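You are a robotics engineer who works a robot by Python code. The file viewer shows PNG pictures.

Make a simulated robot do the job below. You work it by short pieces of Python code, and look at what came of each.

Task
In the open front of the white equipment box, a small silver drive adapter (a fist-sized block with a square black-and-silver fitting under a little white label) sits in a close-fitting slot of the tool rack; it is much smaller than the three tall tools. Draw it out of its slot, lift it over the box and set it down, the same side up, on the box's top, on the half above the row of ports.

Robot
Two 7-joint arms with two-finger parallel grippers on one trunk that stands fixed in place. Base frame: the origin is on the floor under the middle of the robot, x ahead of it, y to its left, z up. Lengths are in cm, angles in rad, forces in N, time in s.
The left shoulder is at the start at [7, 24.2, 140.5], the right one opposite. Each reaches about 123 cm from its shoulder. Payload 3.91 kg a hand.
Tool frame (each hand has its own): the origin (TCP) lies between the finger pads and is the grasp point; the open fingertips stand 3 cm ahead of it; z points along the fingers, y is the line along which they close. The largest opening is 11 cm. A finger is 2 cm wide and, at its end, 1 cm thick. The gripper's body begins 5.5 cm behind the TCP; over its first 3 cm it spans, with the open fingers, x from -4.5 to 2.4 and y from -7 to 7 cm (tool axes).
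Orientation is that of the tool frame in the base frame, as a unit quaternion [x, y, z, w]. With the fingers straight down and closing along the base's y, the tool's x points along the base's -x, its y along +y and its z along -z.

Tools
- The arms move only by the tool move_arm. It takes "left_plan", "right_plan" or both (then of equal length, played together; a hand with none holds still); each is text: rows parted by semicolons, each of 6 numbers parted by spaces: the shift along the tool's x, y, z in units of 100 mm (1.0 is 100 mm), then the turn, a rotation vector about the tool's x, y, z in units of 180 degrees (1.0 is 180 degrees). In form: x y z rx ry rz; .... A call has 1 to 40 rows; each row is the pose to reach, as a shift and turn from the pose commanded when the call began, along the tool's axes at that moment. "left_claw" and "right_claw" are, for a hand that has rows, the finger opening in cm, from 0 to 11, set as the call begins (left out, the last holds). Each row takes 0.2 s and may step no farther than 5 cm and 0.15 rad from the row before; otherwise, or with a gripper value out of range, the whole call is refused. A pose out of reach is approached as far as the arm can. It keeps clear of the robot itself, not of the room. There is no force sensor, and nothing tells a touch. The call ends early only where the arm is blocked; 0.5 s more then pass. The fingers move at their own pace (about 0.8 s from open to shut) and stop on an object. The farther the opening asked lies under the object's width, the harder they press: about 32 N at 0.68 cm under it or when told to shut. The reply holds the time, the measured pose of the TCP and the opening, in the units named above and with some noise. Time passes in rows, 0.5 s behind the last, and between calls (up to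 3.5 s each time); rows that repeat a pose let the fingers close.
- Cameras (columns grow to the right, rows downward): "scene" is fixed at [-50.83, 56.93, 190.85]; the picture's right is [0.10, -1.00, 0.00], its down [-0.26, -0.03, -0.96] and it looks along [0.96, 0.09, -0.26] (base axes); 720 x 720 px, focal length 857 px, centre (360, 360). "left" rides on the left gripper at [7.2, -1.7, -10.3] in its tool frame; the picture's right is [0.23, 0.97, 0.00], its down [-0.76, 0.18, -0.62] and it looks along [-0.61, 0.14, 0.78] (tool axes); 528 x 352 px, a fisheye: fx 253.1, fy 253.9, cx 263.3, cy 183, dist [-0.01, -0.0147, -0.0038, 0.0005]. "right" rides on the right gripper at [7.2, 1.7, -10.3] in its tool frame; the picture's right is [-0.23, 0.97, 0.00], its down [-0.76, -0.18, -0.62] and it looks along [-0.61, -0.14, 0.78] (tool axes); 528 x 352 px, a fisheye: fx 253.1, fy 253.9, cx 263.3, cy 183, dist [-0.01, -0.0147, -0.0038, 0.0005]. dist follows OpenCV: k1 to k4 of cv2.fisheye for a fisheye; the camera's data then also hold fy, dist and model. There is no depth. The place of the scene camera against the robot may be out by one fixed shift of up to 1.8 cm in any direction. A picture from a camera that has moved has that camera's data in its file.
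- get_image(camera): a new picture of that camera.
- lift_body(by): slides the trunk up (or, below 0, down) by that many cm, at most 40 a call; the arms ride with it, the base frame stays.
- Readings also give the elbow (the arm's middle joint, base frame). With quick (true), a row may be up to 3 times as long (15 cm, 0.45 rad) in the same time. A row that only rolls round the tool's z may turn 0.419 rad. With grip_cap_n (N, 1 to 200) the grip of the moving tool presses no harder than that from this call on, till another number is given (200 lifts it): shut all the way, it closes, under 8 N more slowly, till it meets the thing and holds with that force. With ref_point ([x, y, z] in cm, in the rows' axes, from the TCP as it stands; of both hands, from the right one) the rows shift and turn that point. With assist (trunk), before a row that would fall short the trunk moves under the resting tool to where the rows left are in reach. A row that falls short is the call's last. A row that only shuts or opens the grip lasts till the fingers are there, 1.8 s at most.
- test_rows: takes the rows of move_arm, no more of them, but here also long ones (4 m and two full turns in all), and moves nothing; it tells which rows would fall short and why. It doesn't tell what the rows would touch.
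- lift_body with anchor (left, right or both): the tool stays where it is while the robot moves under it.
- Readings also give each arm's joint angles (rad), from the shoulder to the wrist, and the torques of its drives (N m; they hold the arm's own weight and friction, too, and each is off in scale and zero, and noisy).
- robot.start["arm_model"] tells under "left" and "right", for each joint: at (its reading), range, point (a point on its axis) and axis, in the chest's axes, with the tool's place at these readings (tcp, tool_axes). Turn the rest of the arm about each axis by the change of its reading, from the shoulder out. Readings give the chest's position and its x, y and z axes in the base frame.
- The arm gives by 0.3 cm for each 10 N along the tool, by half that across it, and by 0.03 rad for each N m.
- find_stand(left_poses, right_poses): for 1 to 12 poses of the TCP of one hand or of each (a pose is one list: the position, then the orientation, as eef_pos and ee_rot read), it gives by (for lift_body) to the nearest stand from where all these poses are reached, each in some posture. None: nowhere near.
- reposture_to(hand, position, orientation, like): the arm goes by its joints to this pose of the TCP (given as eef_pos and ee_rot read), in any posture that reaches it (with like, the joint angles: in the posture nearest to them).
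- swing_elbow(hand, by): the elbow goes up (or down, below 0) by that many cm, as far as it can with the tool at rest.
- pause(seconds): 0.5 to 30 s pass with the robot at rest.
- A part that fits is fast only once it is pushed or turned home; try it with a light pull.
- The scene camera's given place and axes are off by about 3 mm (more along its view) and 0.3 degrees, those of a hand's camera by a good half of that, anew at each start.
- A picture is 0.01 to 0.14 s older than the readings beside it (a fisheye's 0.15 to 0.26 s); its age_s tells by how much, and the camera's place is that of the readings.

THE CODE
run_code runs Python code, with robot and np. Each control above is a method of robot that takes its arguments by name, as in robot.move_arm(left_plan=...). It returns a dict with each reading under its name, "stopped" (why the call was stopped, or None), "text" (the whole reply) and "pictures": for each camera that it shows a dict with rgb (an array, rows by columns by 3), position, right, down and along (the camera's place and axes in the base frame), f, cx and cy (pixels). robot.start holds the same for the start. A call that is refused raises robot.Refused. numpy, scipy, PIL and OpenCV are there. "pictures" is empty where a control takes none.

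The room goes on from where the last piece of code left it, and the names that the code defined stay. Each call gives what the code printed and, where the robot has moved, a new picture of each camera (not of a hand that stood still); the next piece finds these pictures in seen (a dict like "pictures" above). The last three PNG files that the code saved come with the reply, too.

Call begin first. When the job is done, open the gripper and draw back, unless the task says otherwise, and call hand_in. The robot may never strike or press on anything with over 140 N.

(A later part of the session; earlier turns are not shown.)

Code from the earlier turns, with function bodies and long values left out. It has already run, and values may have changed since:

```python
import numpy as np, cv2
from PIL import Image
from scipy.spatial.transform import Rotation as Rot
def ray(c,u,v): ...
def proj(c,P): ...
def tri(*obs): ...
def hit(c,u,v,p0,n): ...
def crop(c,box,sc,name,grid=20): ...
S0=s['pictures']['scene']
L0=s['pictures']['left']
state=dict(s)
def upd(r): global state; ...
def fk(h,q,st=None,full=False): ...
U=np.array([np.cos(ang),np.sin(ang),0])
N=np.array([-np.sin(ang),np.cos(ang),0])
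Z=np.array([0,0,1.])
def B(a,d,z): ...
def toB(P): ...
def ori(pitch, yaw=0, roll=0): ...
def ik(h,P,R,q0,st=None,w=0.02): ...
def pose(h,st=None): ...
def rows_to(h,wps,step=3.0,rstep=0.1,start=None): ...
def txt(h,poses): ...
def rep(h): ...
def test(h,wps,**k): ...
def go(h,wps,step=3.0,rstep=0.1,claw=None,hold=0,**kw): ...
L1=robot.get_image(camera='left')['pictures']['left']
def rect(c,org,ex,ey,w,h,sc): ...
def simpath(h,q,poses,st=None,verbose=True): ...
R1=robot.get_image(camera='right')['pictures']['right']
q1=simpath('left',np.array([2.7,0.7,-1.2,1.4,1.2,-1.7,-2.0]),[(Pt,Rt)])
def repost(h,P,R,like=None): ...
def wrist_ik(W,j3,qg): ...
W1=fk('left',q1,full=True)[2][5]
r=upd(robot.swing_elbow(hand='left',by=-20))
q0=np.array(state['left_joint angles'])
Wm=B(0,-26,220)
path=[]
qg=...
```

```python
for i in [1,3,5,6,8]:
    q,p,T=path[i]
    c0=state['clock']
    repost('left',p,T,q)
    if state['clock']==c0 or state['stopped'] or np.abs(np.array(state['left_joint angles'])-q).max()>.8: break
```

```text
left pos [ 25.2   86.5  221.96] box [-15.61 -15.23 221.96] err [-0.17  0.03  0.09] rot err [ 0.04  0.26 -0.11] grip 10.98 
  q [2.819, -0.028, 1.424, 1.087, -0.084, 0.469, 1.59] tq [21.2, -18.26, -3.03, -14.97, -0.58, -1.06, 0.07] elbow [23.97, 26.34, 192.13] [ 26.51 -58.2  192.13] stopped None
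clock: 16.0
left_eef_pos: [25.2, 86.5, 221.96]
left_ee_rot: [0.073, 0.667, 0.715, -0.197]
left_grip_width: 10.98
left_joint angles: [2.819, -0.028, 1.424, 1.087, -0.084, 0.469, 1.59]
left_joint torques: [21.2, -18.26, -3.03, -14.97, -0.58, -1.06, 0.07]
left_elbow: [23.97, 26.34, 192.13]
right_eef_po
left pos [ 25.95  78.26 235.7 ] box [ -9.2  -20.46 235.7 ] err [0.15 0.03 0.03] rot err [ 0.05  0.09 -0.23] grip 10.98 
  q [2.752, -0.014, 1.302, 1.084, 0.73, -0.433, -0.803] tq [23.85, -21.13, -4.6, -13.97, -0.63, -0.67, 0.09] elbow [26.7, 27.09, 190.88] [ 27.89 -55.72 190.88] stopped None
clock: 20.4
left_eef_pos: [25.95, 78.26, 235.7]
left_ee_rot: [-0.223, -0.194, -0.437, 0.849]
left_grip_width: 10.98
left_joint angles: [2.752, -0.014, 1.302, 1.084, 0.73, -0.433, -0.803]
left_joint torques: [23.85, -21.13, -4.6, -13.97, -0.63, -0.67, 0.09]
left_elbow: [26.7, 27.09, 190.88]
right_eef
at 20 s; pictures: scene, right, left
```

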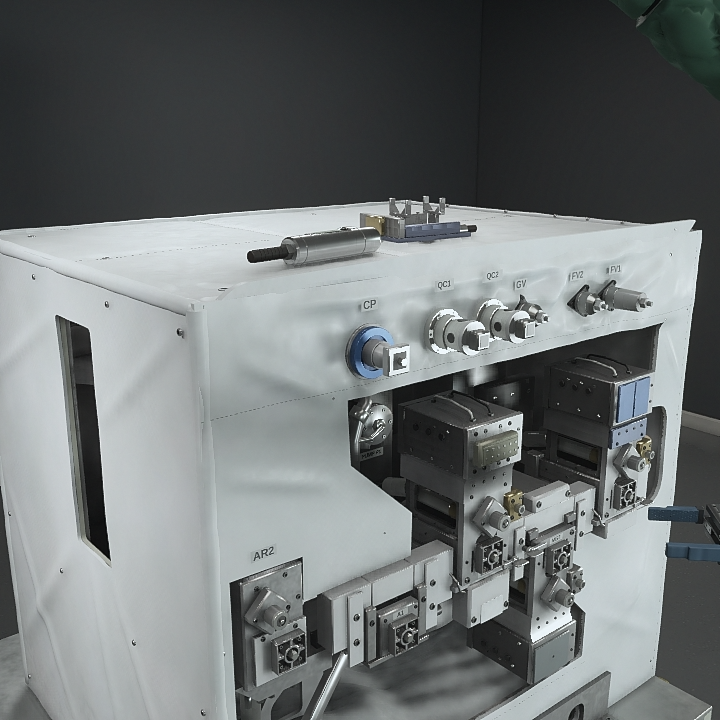

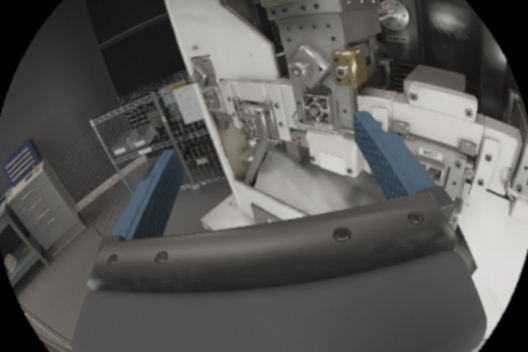

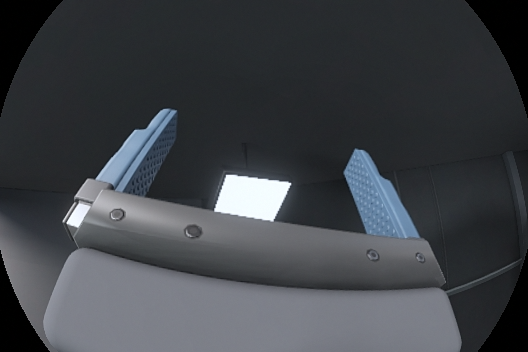

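```python
r=upd(robot.swing_elbow(hand='left',by=-20));rep('left');print([l for l in r['text'].split('\n') if 'reach' in l])
```

```text
left pos [ 25.76  78.46 235.57] box [ -9.47 -20.45 235.57] err [-0.04  0.23 -0.1 ] rot err [-0.1   0.04 -0.23] grip 10.98 
  q [2.334, 0.394, 0.284, 1.089, -0.496, -0.251, 1.536] tq [31.1, -23.21, -6.72, -4.53, -0.47, 0.17, 0.05] elbow [40.3, 46.04, 177.45] [ 23.86 -32.75 177.45] stopped None
['left hand out of reach, approached as far as the arm can: row 1']
at 23 s; pictures: scene
```

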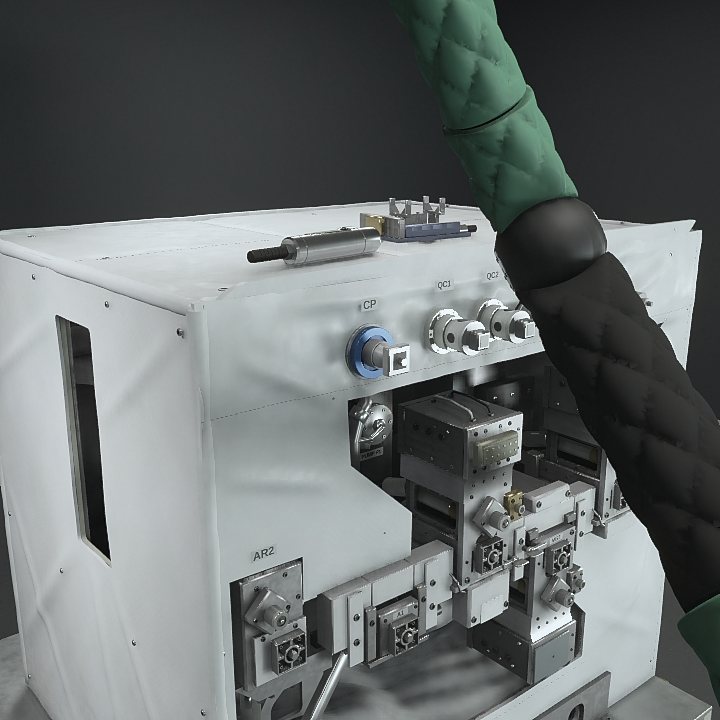

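```python
for i in [5,7,8]:
    q,p,T=path[i]
    c0=state['clock']
    repost('left',p,T,q)
    if state['clock']==c0 or state['stopped'] or np.abs(np.array(state['left_joint angles'])-q).max()>.8: break
```

```text
left pos [ 40.39  70.27 234.04] box [  6.61 -15.73 234.04] err [ 0.12 -0.06 -0.03] rot err [-0.15  0.15  0.23] grip 10.98 
  q [2.286, 0.689, -0.237, 1.147, 0.487, -0.873, -0.609] tq [31.41, -27.37, -1.27, -1.6, -0.74, 0.34, 0.17] elbow [36.76, 58.0, 170.97] [ 12.84 -26.91 170.97] stopped None
clock: 27.1
left_eef_pos: [40.39, 70.27, 234.04]
left_ee_rot: [-0.002, 0.333, 0.351, 0.875]
left_grip_width: 10.98
left_joint angles: [2.286, 0.689, -0.237, 1.147, 0.487, -0.873, -0.609]
left_joint torques: [31.41, -27.37, -1.27, -1.6, -0.74, 0.34, 0.17]
left_elbow: [36.76, 58.0, 170.97]
right_eef_p
left pos [ 55.03  53.33 213.32] box [ 28.96 -17.12 213.32] err [-0.03 -0.14  0.02] rot err [-0.04 -0.08  0.26] grip 10.98 
  q [2.45, 0.965, -1.114, 1.531, 0.843, -1.522, -1.74] tq [26.82, -28.54, 7.73, -7.17, -0.93, 0.68, 0.22] elbow [26.75, 66.75, 167.41] [ -0.41 -27.94 167.41] stopped None
clock: 29.8
left_eef_pos: [55.03, 53.33, 213.32]
left_ee_rot: [0.55, 0.393, 0.712, 0.189]
left_grip_width: 10.98
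left_joint angles: [2.45, 0.965, -1.114, 1.531, 0.843, -1.522, -1.74]
left_joint torques: [26.82, -28.54, 7.73, -7.17, -0.93, 0.68, 0.22]
left_elbow: [26.75, 66.75, 167.41]
right_eef_pos:
left pos [ 56.47  47.76 202.83] box [ 33.95 -19.99 202.83] err [-0.02  0.03 -0.16] rot err [-0.08  0.2   0.04] grip 10.98 
  q [2.581, 0.939, -1.412, 1.641, 0.96, -1.895, -2.342] tq [28.1, -27.72, 10.56, -9.25, -1.07, 0.51, 0.2] elbow [24.84, 65.77, 170.23] [ -1.05 -29.99 170.23] stopped None
clock: 31.3
left_eef_pos: [56.47, 47.76, 202.83]
left_ee_rot: [0.759, 0.236, 0.58, -0.18]
left_grip_width: 10.98
left_joint angles: [2.581, 0.939, -1.412, 1.641, 0.96, -1.895, -2.342]
left_joint torques: [28.1, -27.72, 10.56, -9.25, -1.07, 0.51, 0.2]
left_elbow: [24.84, 65.77, 170.23]
right_eef_pos:
at 31 s; pictures: scene, left
```

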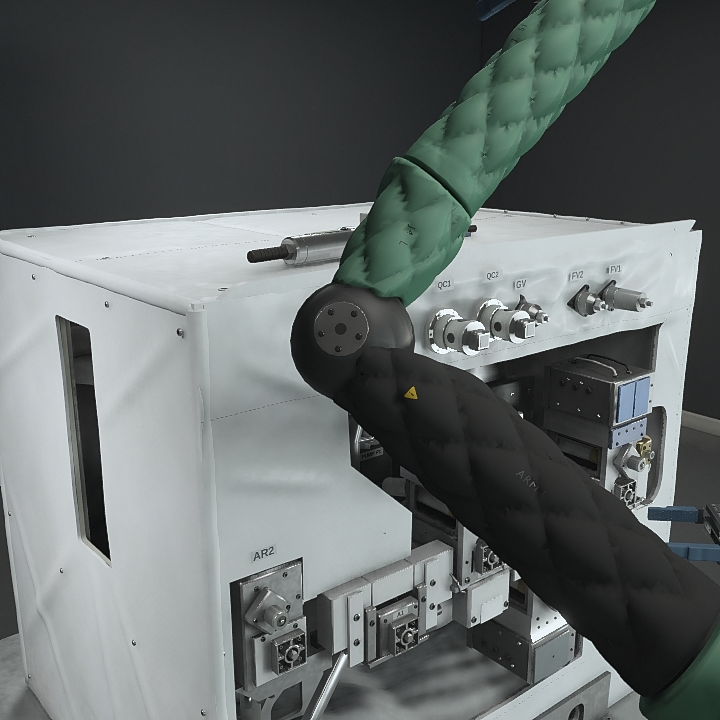

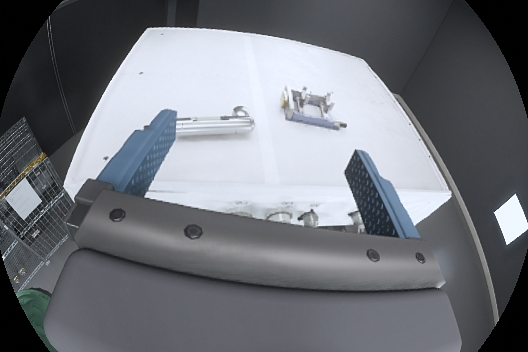

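```python
L2=seen['left']
wp=[(B(40,-22,175),ori(8,-15)),(B(41,-21,148),ori(3,-12)),(B(33,-17,126),ori(0,0))]
simpath('left',np.array(state['left_joint angles']),rows_to('left',wp,step=12,rstep=.5))
test('left',wp)
```

```text
[ 35.99 -20.66 193.66] [ 2.49  1.05 -1.43  1.86  0.94 -1.84 -2.2 ] e 0.00 elbow [ -3.6  -27.42 164.82] wrist [ 32.25 -38.82 197.84]
[ 37.99 -21.33 184.33] [ 2.41  1.14 -1.46  2.06  0.89 -1.79 -2.08] e 0.00 elbow [ -5.94 -26.25 160.21] wrist [ 33.69 -39.52 187.75]
[ 40. -22. 175.] [ 2.32  1.21 -1.51  2.24  0.8  -1.74 -1.95] e 0.00 elbow [ -7.66 -25.56 156.2 ] wrist [ 35.13 -40.18 177.65]
[ 40.33 -21.67 166.  ] [ 2.23  1.27 -1.58  2.36  0.66 -1.73 -1.84] e 0.00 elbow [ -9.45 -25.38 152.39] wrist [ 35.77 -39.99 168.1 ]
[ 40.67 -21.33 157.  ] [ 2.12  1.32 -1.68  2.46  0.48 -1.72 -1.72] e 0.00 elbow [-10.55 -25.28 149.09] wrist [ 36.41 -39.79 158.55]
[ 41. -21. 148.] [ 1.7   1.34 -1.47  2.5   0.23 -1.75 -1.67] e 0.45 elbow [-10.01 -24.27 142.96] wrist [ 37.35 -39.22 149.14]
[ 37. -19. 137.] [ 1.02  1.39 -1.08  2.5  -0.08 -1.76 -1.62] e 0.85 elbow [-13.29 -26.45 135.4 ] wrist [ 35.56 -37.19 137.42]
[ 33. -17. 126.] [ 0.86  1.44 -1.22  2.45 -0.29 -1.8  -1.42] e 0.00 elbow [-15.69 -28.19 134.58] wrist [ 33.   -36.   126.01]
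left hand would fall short: row 6, 7, 8, 9 (row 6: joint 4 at its end (1 is at the shoulder); short by 1.7 cm and 0.0 rad; another posture of the arm reaches the last pose; with assist the robot looks for a place from which the rows are in reach)
at 31 s; pictures: scene
```

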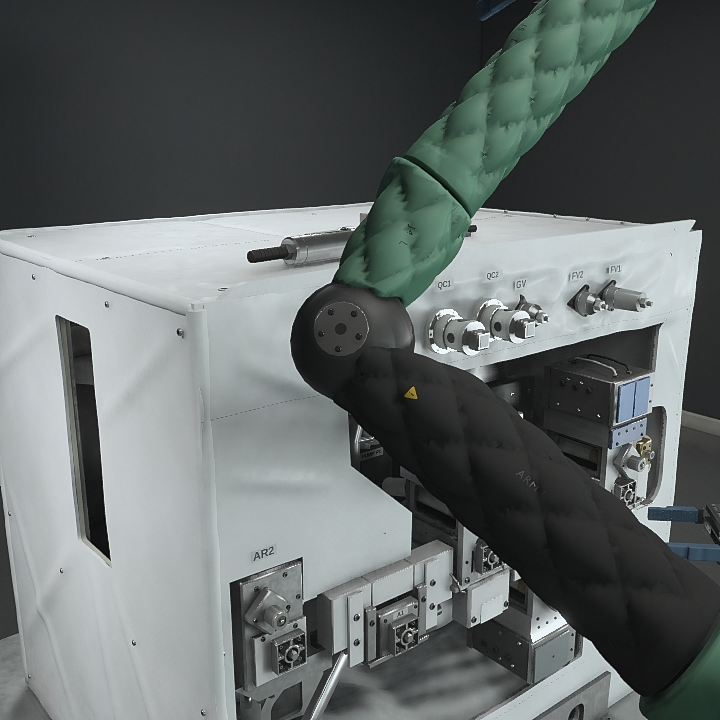

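```python
go('right',[(B(76,-34,130),ori(0,45))])
wp=[(B(44,-22,175),ori(8,-10)),(B(48,-21,150),ori(3,-5)),(B(46,-20,135),ori(0,0)),(B(34,-16,124),ori(0,0))]
simpath('left',np.array(state['left_joint angles']),rows_to('left',wp,step=12,rstep=.5))
test('left',wp)
```

```text
right pos [ 75.92   7.77 130.17] box [ 76.13 -34.07 130.17] err [ 0.04 -0.14  0.17] rot err [-0.11  0.    0.26] grip 11.02 
  q [1.23, 0.66, -1.312, 1.826, -0.476, 0.457, -1.328] tq [41.85, 3.33, 17.52, 4.43, 0.63, -0.33, -0.38] elbow [49.74, -54.33, 126.4] [102.18 -96.23 126.4 ] stopped None
[ 37.32 -20.66 193.66] [ 2.48  1.03 -1.44  1.85  0.92 -1.85 -2.19] e 0.00 elbow [ -2.36 -27.62 165.49] wrist [ 34.11 -38.92 197.84]
[ 40.66 -21.33 184.33] [ 2.39  1.08 -1.49  2.04  0.85 -1.84 -2.03] e 0.00 elbow [ -3.2  -26.12 161.88] wrist [ 37.42 -39.74 187.75]
[ 44. -22. 175.] [ 2.3   1.11 -1.55  2.19  0.75 -1.84 -1.88] e 0.00 elbow [ -2.96 -24.79 158.99] wrist [ 40.73 -40.53 177.65]
[ 45.33 -21.67 166.67] [ 2.21  1.14 -1.62  2.29  0.62 -1.86 -1.76] e 0.00 elbow [ -2.93 -23.79 156.21] wrist [ 42.6  -40.35 168.77]
[ 46.67 -21.33 158.33] [ 2.11  1.14 -1.7   2.36  0.47 -1.89 -1.64] e 0.00 elbow [ -2.03 -22.69 153.67] wrist [ 44.47 -40.15 159.89]
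[ 48. -21. 150.] [ 2.    1.12 -1.8   2.39  0.31 -1.93 -1.53] e 0.00 elbow [ -0.18 -21.47 151.19] wrist [ 46.35 -39.91 151.  ]
[ 47.  -20.5 142.5] [ 1.91  1.13 -1.89  2.41  0.17 -1.98 -1.44] e 0.00 elbow [ 1.0000e-02 -2.0890e+01  1.4833e+02] wrist [ 46.18 -39.48 143.  ]
[ 46. -20. 135.] [ 2.18  0.99 -2.42  2.4   0.22 -2.   -1.07] e 0.00 elbow [  4.39 -21.66 156.75] wrist [ 46.01 -39.   135.01]
[ 40.  -18.  129.5] [ 2.18  1.12 -2.56  2.42  0.05 -1.94 -1.06] e 0.00 elbow [ -1.86 -22.39 152.71] wrist [ 40.01 -37.   129.51]
[ 34. -16. 124.] [ 2.07  1.31 -2.56  2.41 -0.17 -1.85 -1.13] e 0.00 elbow [-10.05 -24.87 145.49] wrist [ 34.01 -35.   124.01]
every row is in reach
at 33 s; pictures: scene, right
```

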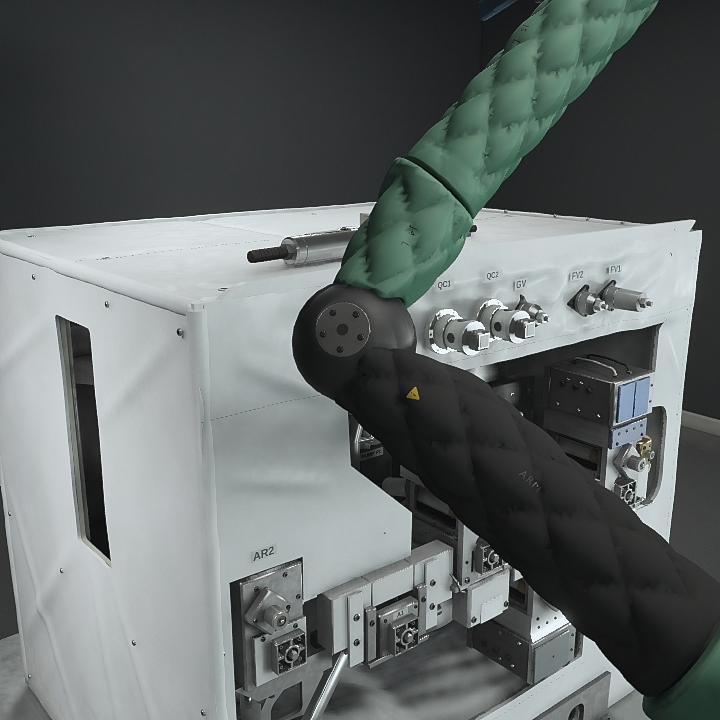

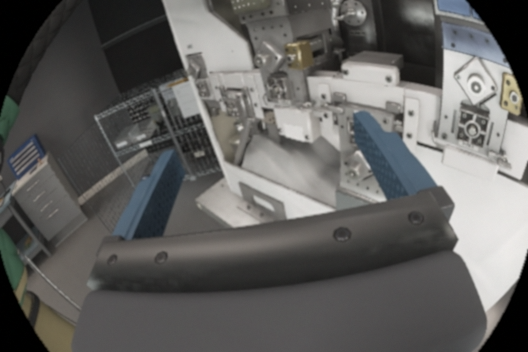

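```python
for n,o in {'knob':[(S0,504,521),(R1,295,72)],'gold':[(S0,522,509),(R1,340,71)],'fit':[(S0,494,557),(R1,312,111)],'A1':[(S0,409,637),(R1,247,127)]}.items():
    P,e=tri(*o);print(n,toB(P),e)
print(toB([69.01,50.62,161.08]),toB([98.41,25.25,146.31]))
r=go('left',wp[:1])
L3=robot.get_image(camera='left')['pictures']['left']
```

```text
knob [ 48.27  -7.89 129.46] [1.04, 1.04]
gold [ 54.35  -6.26 129.33] [0.88, 0.88]
fit [ 48.51  -6.02 122.49] [0.87, 0.87]
A1 [ 30.16  -5.8  115.55] [0.48, 0.48]
[ 40.68  -9.03 161.08] [ 79.37  -5.77 146.31]
left pos [ 62.19  39.19 174.95] box [ 44.07 -21.9  174.95] err [ 0.12  0.02 -0.05] rot err [-0.06  0.31  0.33] grip 10.98 
  q [2.328, 1.105, -1.548, 2.203, 0.763, -1.861, -1.878] tq [31.93, -23.98, 14.57, -11.36, -1.46, 0.16, 0.14] elbow [26.8, 70.75, 159.3] [ -3.24 -25.1  159.3 ] stopped None
at 36 s; pictures: scene, right, left
```

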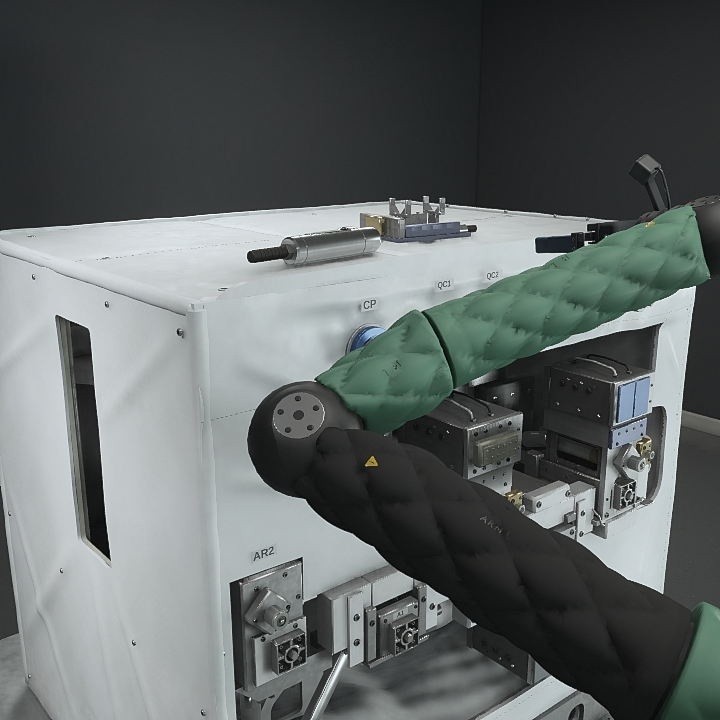

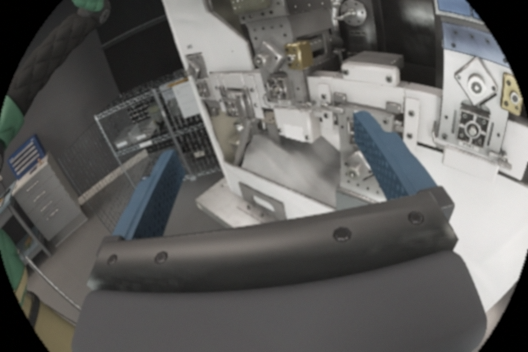

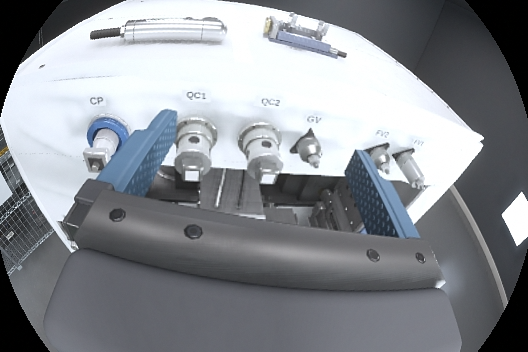

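```python
r=go('left',wp[1:3])
L4=robot.get_image(camera='left')['pictures']['left']
if not r['stopped']:
    r=go('left',wp[3:]);robot.pause(seconds=0.5)
    L5=robot.get_image(camera='left')['pictures']['left']
    crop(L5,(150,40,390,220),6,'a.png',10)
```

```text
left pos [ 64.97  39.03 135.02] box [ 46.13 -20.02 135.02] err [ 0.07 -0.11  0.02] rot err [ 0.18 -0.01 -0.23] grip 10.98 
  q [2.178, 1.005, -2.391, 2.429, 0.202, -2.025, -1.101] tq [33.83, -19.3, 16.71, -2.74, -1.67, -0.77, 0.25] elbow [34.18, 68.41, 155.93] [  3.6  -21.47 155.93] stopped None
left pos [ 59.25  50.39 123.93] box [ 34.01 -16.16 123.93] err [-0.11 -0.12 -0.07] rot err [ 0.24  0.27 -0.2 ] grip 10.98 
  q [1.682, 1.403, -2.121, 2.44, -0.257, -1.841, -1.271] tq [25.57, -11.33, 15.47, 2.05, -1.53, -0.53, 0.18] elbow [19.08, 77.17, 140.13] [-13.23 -26.13 140.13] stopped None
at 42 s; pictures: scene, right, left, a.png
```

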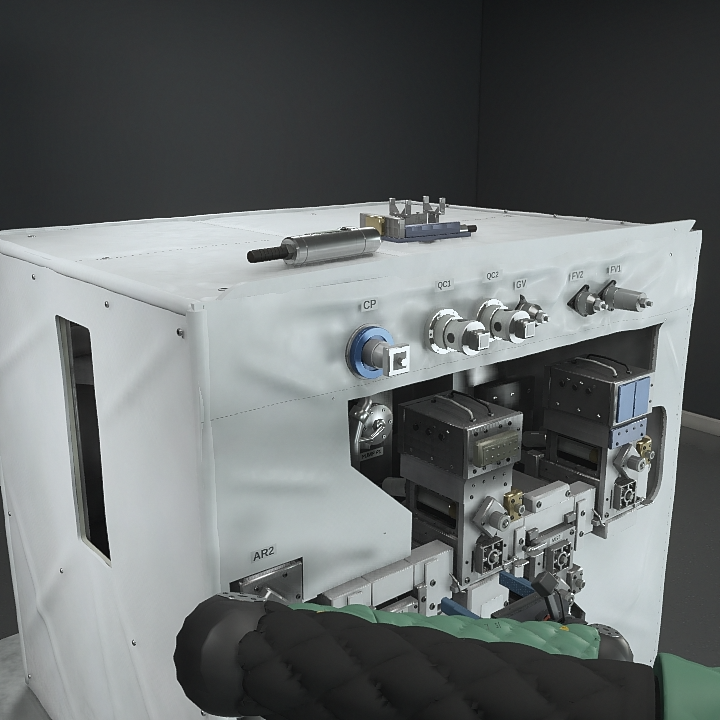

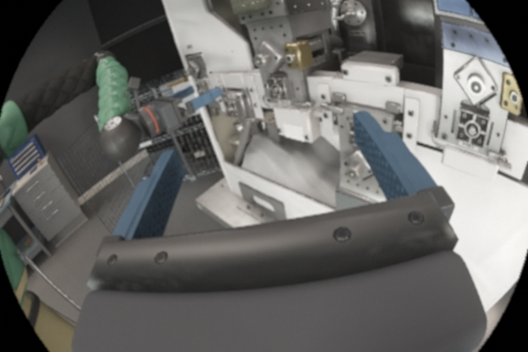

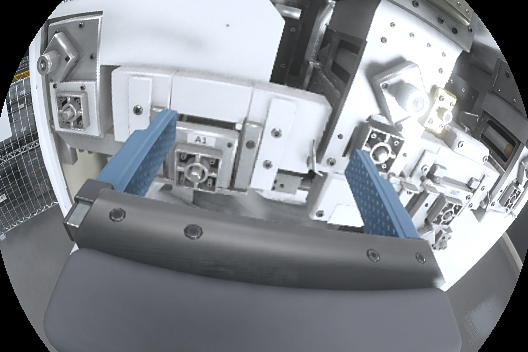

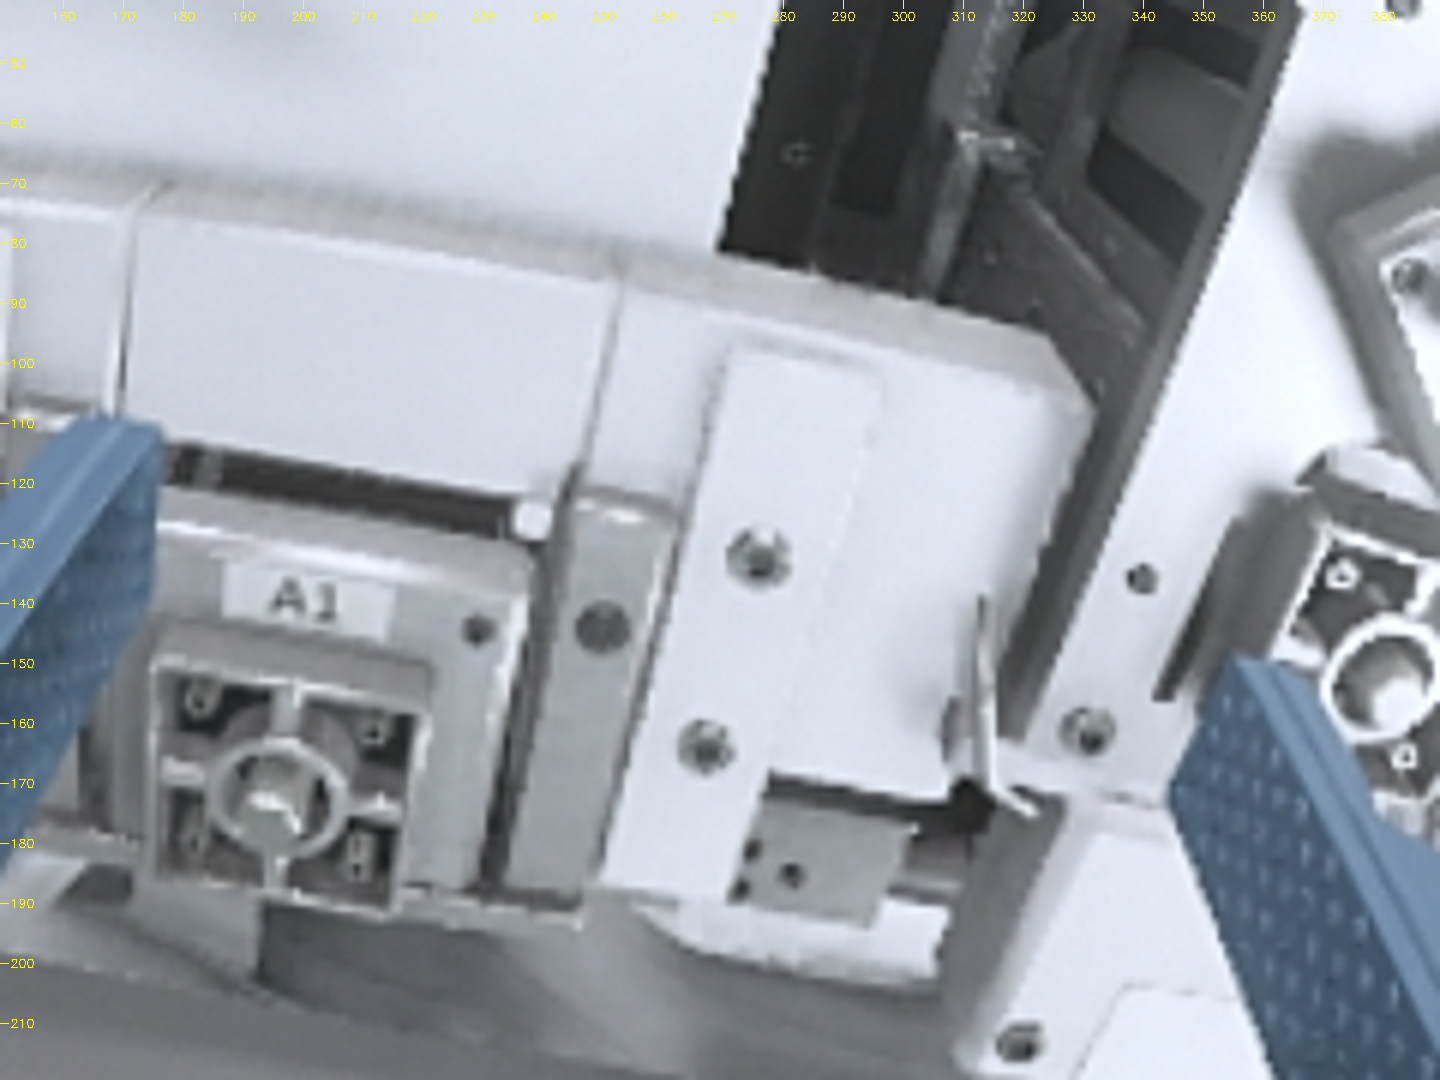

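```python
def snap(h):
    upd(robot.pause(seconds=0.5));return robot.get_image(camera=h)['pictures'][h]
V=[]
for P,R in [(B(31,-13,119),ori(0)),(B(25,-14,115),ori(0,-12)),(B(36,-14,115),ori(0,12)),(B(31,-14,109),ori(-12))]:
    r=go('left',[(P,R)])
    if r['stopped']:break
    V.append(snap('left'))
ims=[rect(c,B(22,-5.8,123),U,-Z,17,15,40) for c in V]
Image.fromarray(np.vstack([np.hstack(ims[:2]),np.hstack(ims[2:])])).save('a.png')
Image.fromarray(np.vstack([np.hstack([c['rgb'] for c in V[:2]]),np.hstack([c['rgb'] for c in V[2:]])])).save('b.png')
```

```text
left pos [ 59.36  54.74 118.93] box [ 30.98 -13.04 118.93] err [-0.04 -0.02 -0.07] rot err [ 0.19  0.17 -0.15] grip 10.98 
  q [1.613, 1.454, -2.149, 2.363, -0.337, -1.747, -1.197] tq [24.86, -7.77, 16.66, 3.41, -1.52, -0.59, 0.16] elbow [16.63, 77.74, 138.93] [-15.35 -27.48 138.93] stopped None
left pos [ 54.42  58.47 115.18] box [ 24.86 -13.96 115.18] err [-0.07  0.13  0.18] rot err [-0.12  0.13 -0.12] grip 10.98 
  q [1.536, 1.66, -2.19, 2.372, -0.583, -1.41, -1.122] tq [16.97, -5.7, 14.14, 3.1, -1.51, -0.76, 0.11] elbow [5.26, 78.48, 138.5] [-23.83 -35.08 138.5 ] stopped None
left pos [ 62.35  50.44 114.9 ] box [ 36.15 -13.91 114.9 ] err [ 0.16 -0.04 -0.1 ] rot err [-0.26  0.32 -0.12] grip 10.98 
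  q [0.187, 1.035, -0.531, 2.258, -0.627, -1.829, -1.681] tq [25.59, 23.9, 16.88, 7.95, -1.66, -0.17, 0.08] elbow [15.73, 69.89, 112.23] [-10.37 -33.61 112.23] stopped None
left pos [ 58.86  54.04 109.06] box [ 31.13 -13.89 109.06] err [ 0.17 -0.02  0.06] rot err [ 0.09  0.3  -0.28] grip 10.98 
  q [-0.019, 1.206, -0.592, 2.201, -0.873, -1.635, -1.356] tq [20.0, 27.99, 15.9, 7.39, -1.39, -0.38, 0.13] elbow [9.8, 73.84, 119.19] [-17.34 -35.09 119.19] stopped None
at 55 s; pictures: scene, left, a.png, b.png
```

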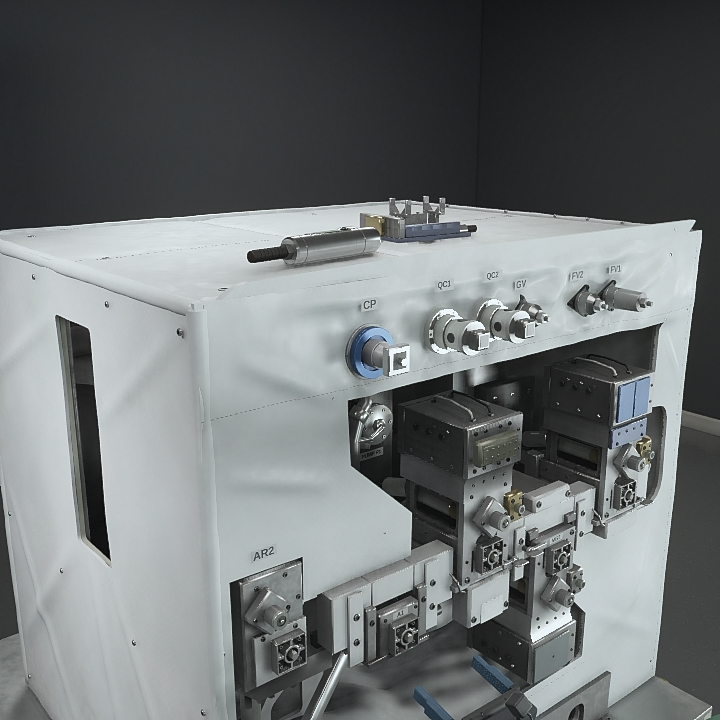

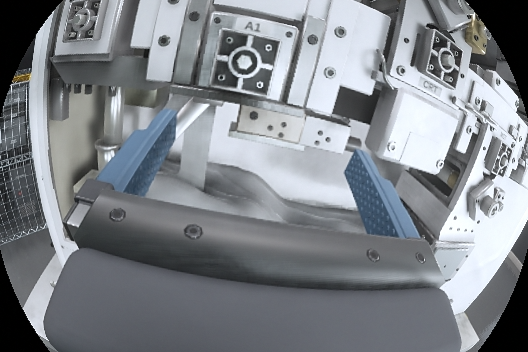

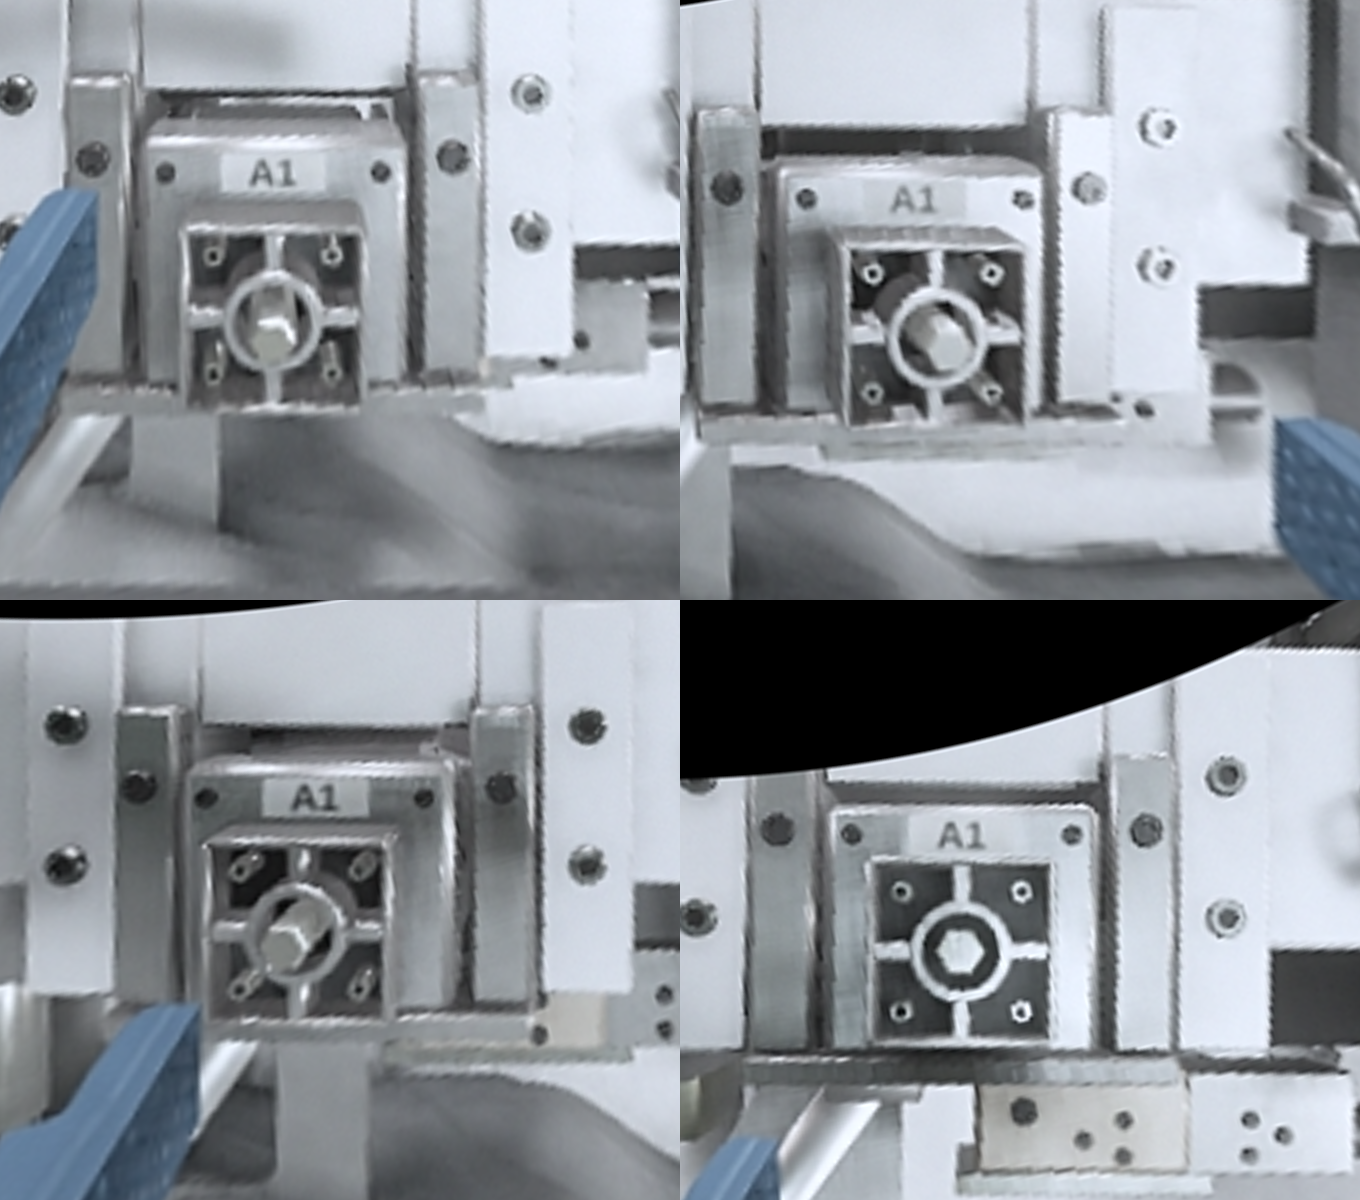

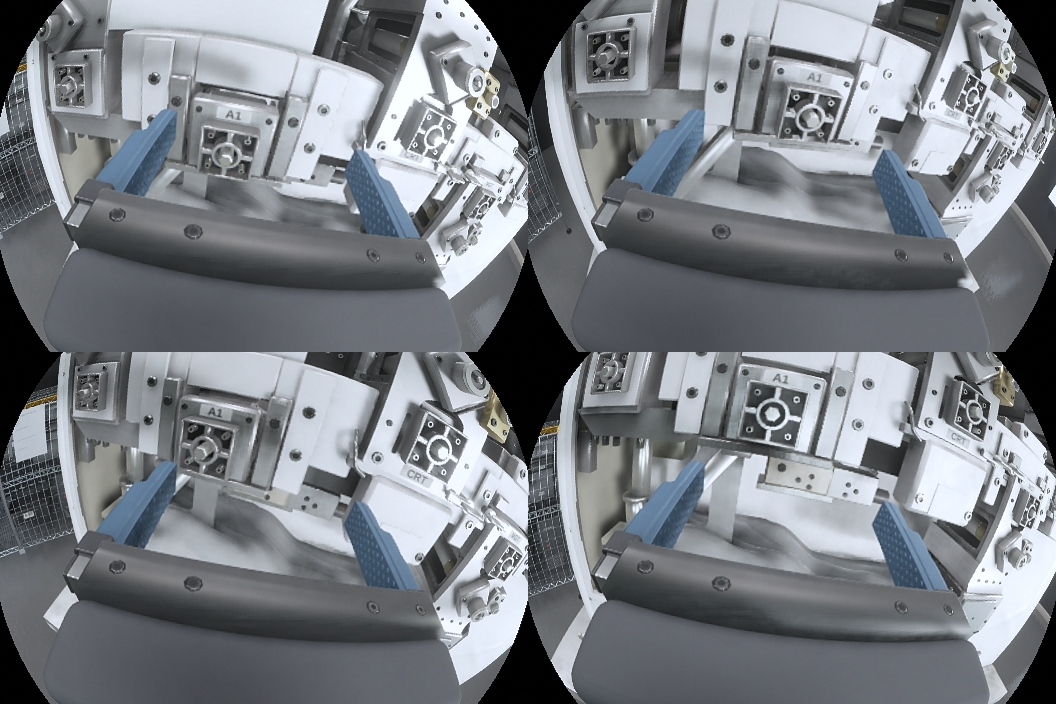

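```python
def rp(c,x,y,org=B(22,-5.8,123),sc=40):
    u,v=proj(c,org+x/sc*U-y/sc*Z);return (c,u,v)
F={'TL':[(184,228),(168,247),(208,243),(191,260)],'TR':[(364,228),(346,247),(390,242),(373,261)],'BR':[(361,404),(346,421),(386,419),(372,443)],'BL':[(185,403),(168,423),(207,421),(191,442)],
'ring':[(272,316),(256,336),(296,331),(279,351)],'hex':[(274,338),(271,350),(284,347),(277,351)],'psL':[(166,172),(126,198),(206,197),(170,233)],'psR':[(381,171),(343,199),(424,197),(391,234)],
'rsL':[(92,159),(47,187),(138,187),(97,229)],'rsR':[(453,156),(408,187),(501,187),(465,230)],'sRt':[(530,92),(478,127),(587,125),(545,176)],'sRb':[(530,231),(477,266),(586,264),(545,318)],
'plateTR':[(403,138),(360,172),(451,168),(416,208)],'plateBR':[(403,380),(360,408),(446,405),(414,448)],'shelfL':[(58,398),(12,428),None,(65,458)],'shelfR':[(485,398),(445,428),(535,422),(497,460)]}
FP={}
for k,v in F.items():
    P,e=tri(*[rp(c,*p) for c,p in zip(V,v) if p]);FP[k]=P;print(k,toB(P),e)
```

```text
TL [ 26.53  -4.58 116.58] [0.14, 0.13, 0.05, 0.1]
TR [ 31.36  -4.48 116.55] [0.13, 0.13, 0.04, 0.12]
BR [ 31.3   -4.47 111.8 ] [0.15, 0.06, 0.02, 0.12]
BL [ 26.52  -4.5  111.8 ] [0.14, 0.09, 0.02, 0.08]
ring [ 28.88  -4.54 114.19] [0.14, 0.13, 0.03, 0.08]
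hex [ 28.9   -5.4  114.18] [0.11, 0.1, 0.05, 0.05]
psL [ 25.76  -3.18 117.49] [0.09, 0.08, 0.06, 0.1]
psR [ 31.99  -3.14 117.47] [0.13, 0.1, 0.05, 0.12]
rsL [ 23.54  -2.73 117.69] [0.12, 0.07, 0.07, 0.12]
rsR [ 34.17  -2.64 117.68] [0.13, 0.08, 0.06, 0.13]
sRt [ 36.67  -2.01 119.37] [0.14, 0.1, 0.03, 0.14]
sRb [ 36.66  -2.01 115.16] [0.12, 0.1, 0.0, 0.15]
plateTR [ 32.7   -2.77 118.24] [0.17, 0.17, 0.05, 0.18]
plateBR [ 32.61  -2.98 111.39] [0.09, 0.12, 0.02, 0.16]
shelfL [ 22.63  -3.22 111.05] [0.04, 0.25, 0.27]
shelfR [ 35.04  -3.03 110.93] [0.14, 0.2, 0.15, 0.21]
at 55 s; pictures: none, as the robot has not moved
```

```python
def gam(c,g):
    d=dict(c);d['rgb']=(255*(c['rgb']/255.)**g).astype(np.uint8);return d
crop(gam(L3,5),(0,0,528,200),3,'a.png');crop(gam(L2,4),(40,10,480,240),3,'b.png');crop(gam(S0,2),(160,190,720,340),3,'c.png')
```

```text
at 55 s; pictures: a.png, b.png, c.png
```

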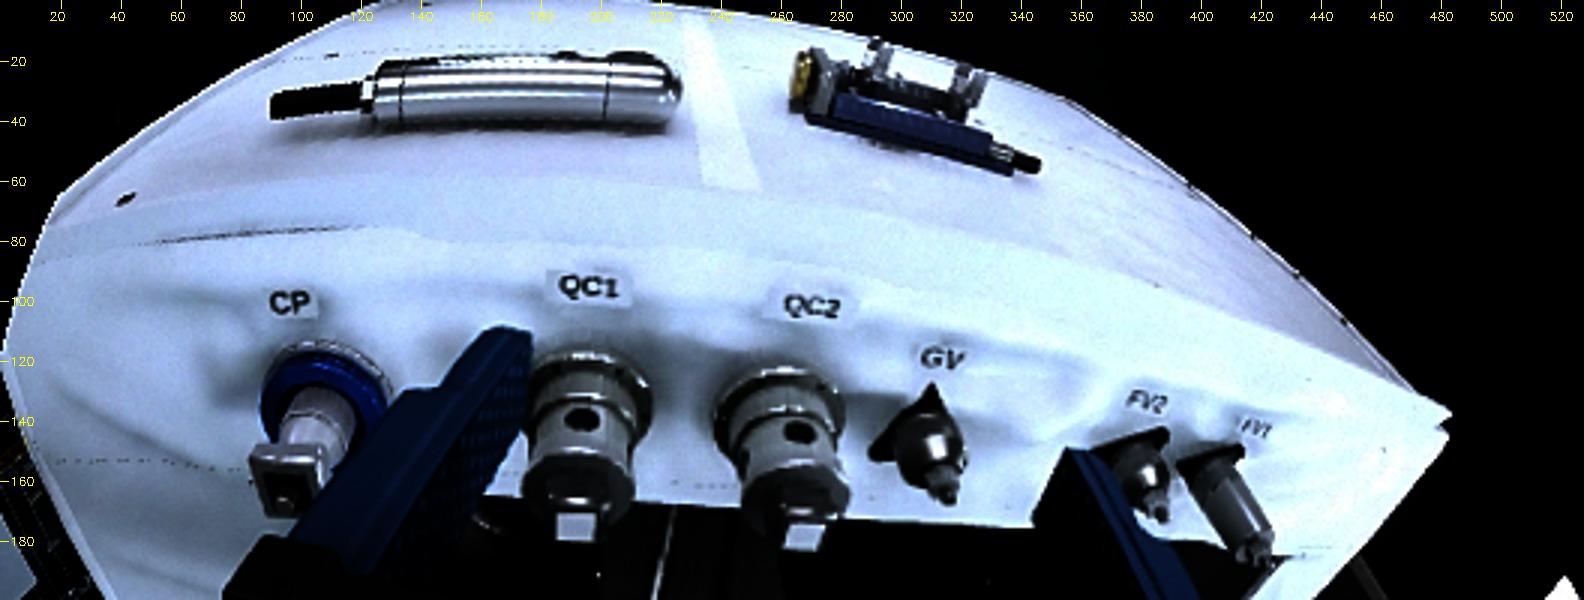

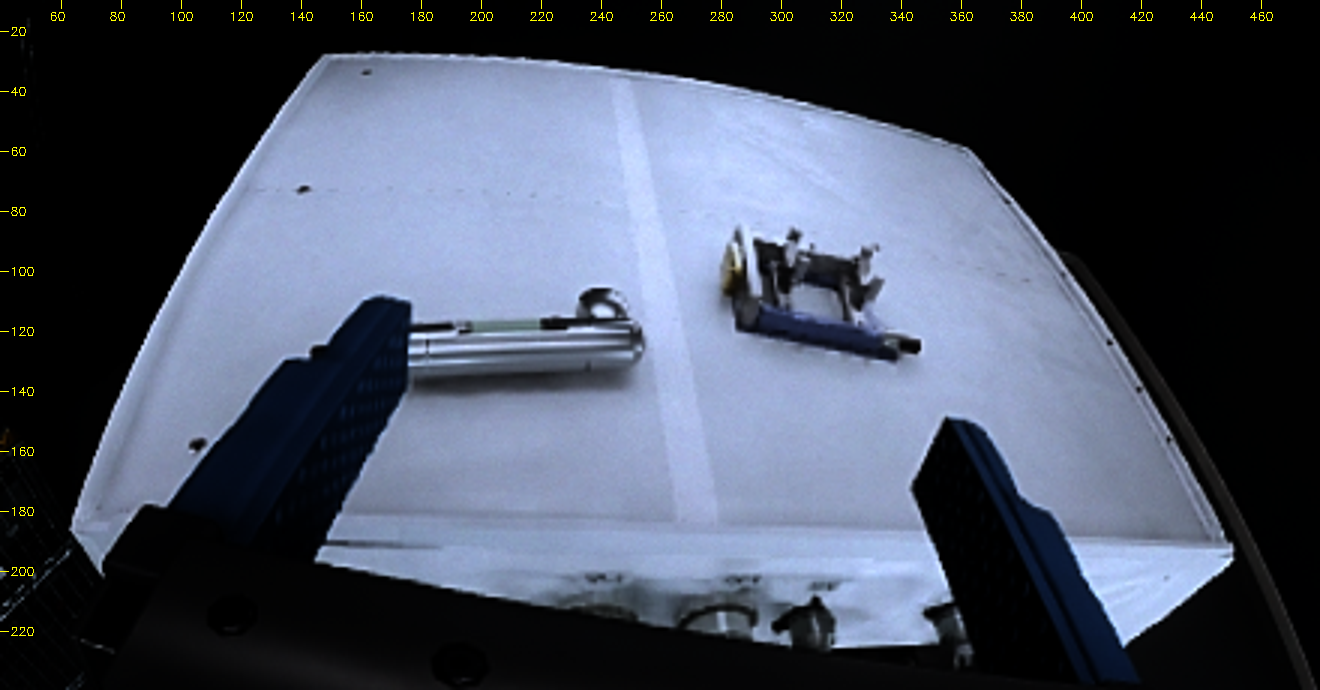

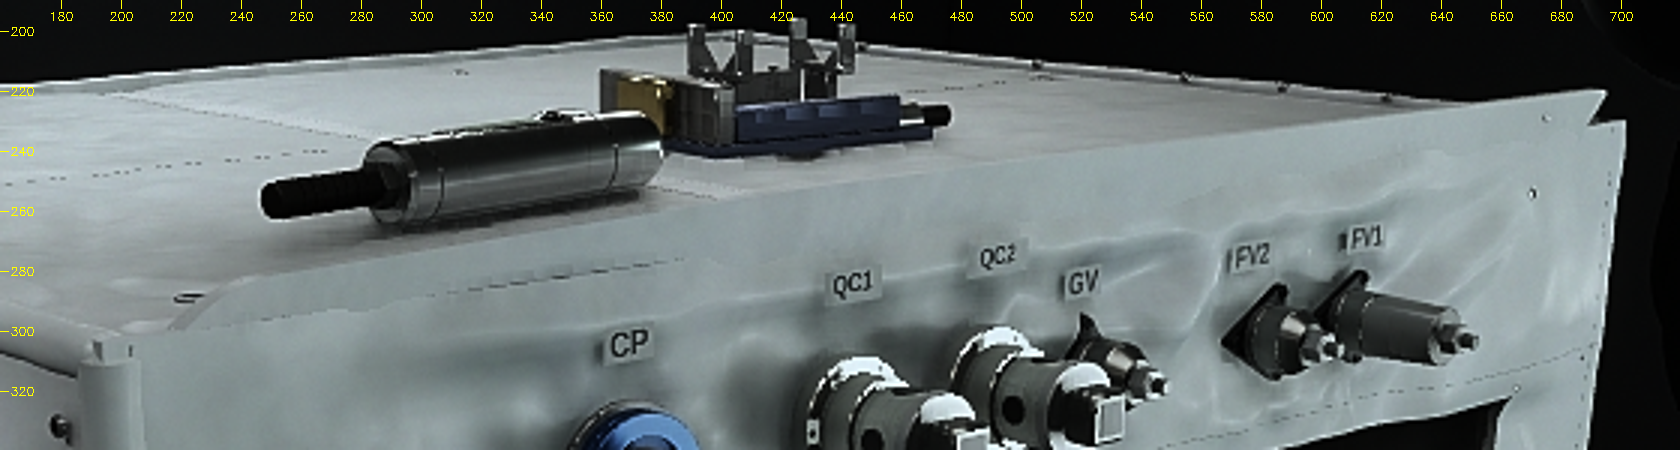

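```python
for n,o in {'lip stripe L':[(L1,230,28.5),(L2,265.5,183),(L3,234,62)],'lip stripe R':[(L1,249.5,28.5),(L2,279,184),(L3,253.5,64)],
 'screwL':[(L1,436.5,94.5),(L2,105.5,157.5),(L3,41.5,66),(L0,414,95)],'screwL2':[(L2,141,72.5),(L3,110,18),(L0,434,232)],
 'fixture FR':[(L1,141,119),(L2,338,129),(L3,336.5,57.5)],'fixture FL':[(L1,210,126),(L2,286,118.5),(L3,269,41)],'lipcorner':[(L2,450,191),(L3,483,137.5),(S0,695,220)],
 'back L':[(L2,147.5,28),(S0,-5,230)],'backR':[(L2,362,59),(S0,403,200)],'QC2lab':[(L3,270,101.5),(S0,492.5,275),(L2,287,203)]}.items():
    P,e=tri(*o);print(n,toB(P),e)
print([toB(hit(L3,u,v,B(0,0.3,0),N)) for u,v in [(234,62),(253.5,64),(300,72),(340,81)]])
print([toB(hit(S0,u,v,B(0,0.3,0),N)) for u,v in [(300,272),(400,256),(500,243),(600,230)]])
print([toB(hit(L2,u,v,B(0,0,170.2),Z)) for u,v in [(147.5,28),(362,59)]])
```

```text
lip stripe L [ 45.17   1.6  171.78] [2.0, 1.01, 0.99]
lip stripe R [ 45.86   0.95 172.33] [1.64, 0.88, 0.83]
screwL [  7.54   9.12 168.74] [0.15, 0.19, 0.17, 0.2]
screwL2 [  7.31  46.9  168.48] [0.19, 0.12, 0.25]
fixture FR [ 69.83  23.93 169.61] [0.13, 0.1, 0.05]
fixture FL [ 53.44  25.92 169.23] [0.13, 0.17, 0.04]
lipcorner [107.56   0.43 172.42] [0.83, 0.77, 1.43]
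back L [  0.84  80.44 172.1 ] [0.15, 0.15]
backR [104.15  80.5  172.4 ] [0.2, 0.2]
QC2lab [ 49.41  -1.7  168.68] [0.5, 0.36, 0.41]
[array([ 44.04,   0.3 , 172.21]), array([ 46.56,   0.3 , 172.29]), array([ 52.95,   0.3 , 172.33]), array([ 59.21,   0.3 , 172.39])]
[array([ 15.29,   0.3 , 172.72]), array([ 32.53,   0.3 , 173.22]), array([ 53.31,   0.3 , 173.35]), array([ 78.9 ,   0.3 , 173.51])]
[array([ -0.74,  85.89, 170.2 ]), array([108.2,  86.8, 170.2])]
at 55 s; pictures: none, as the robot has not moved
```

```python
c=V[3];P,R=pose('left')
print(R.T@(c['position']-P), R.T@c['right'],R.T@c['down'],R.T@c['along'])
def overlay(c,pts,box,sc,name,lines=()):
    x0,y0,x1,y1=box
    im=np.array(Image.fromarray(c['rgb'][y0:y1,x0:x1]).resize(((x1-x0)*sc,(y1-y0)*sc),Image.BICUBIC))
    f=lambda p:tuple(int(round(t)) for t in (proj(c,p)-[x0,y0]+.5)*sc)
    for p in pts: cv2.circle(im,f(p),3,(255,0,0),-1)
    for l in lines:
        for a,b in zip(l[:-1],l[1:]):
            ps=[f(a+(b-a)*t) for t in np.linspace(0,1,8)]
            for u,v in zip(ps[:-1],ps[1:]):cv2.line(im,u,v,(0,255,0),1)
    Image.fromarray(im).save(name)
pts=[P+R@np.array([x,y,z]) for x in(-1,1) for y in(-5.5,5.5) for z in (3,2,1,0,-1,-2)]+[P+R@np.array([1,y,3]) for y in(-6.5,6.5)]
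overlay(c,pts,(80,90,440,260),4,'a.png')
crop(L3,(0,0,528,352),1,'b.png')
```

```text
[  7.37595349  -1.51854997 -10.23393454] [ 2.28647208e-01  9.73428676e-01 -8.98863665e-04] [-0.76172233  0.17837818 -0.6228908 ] [-0.60617973  0.14314222  0.78232657]
at 55 s; pictures: a.png, b.png
```

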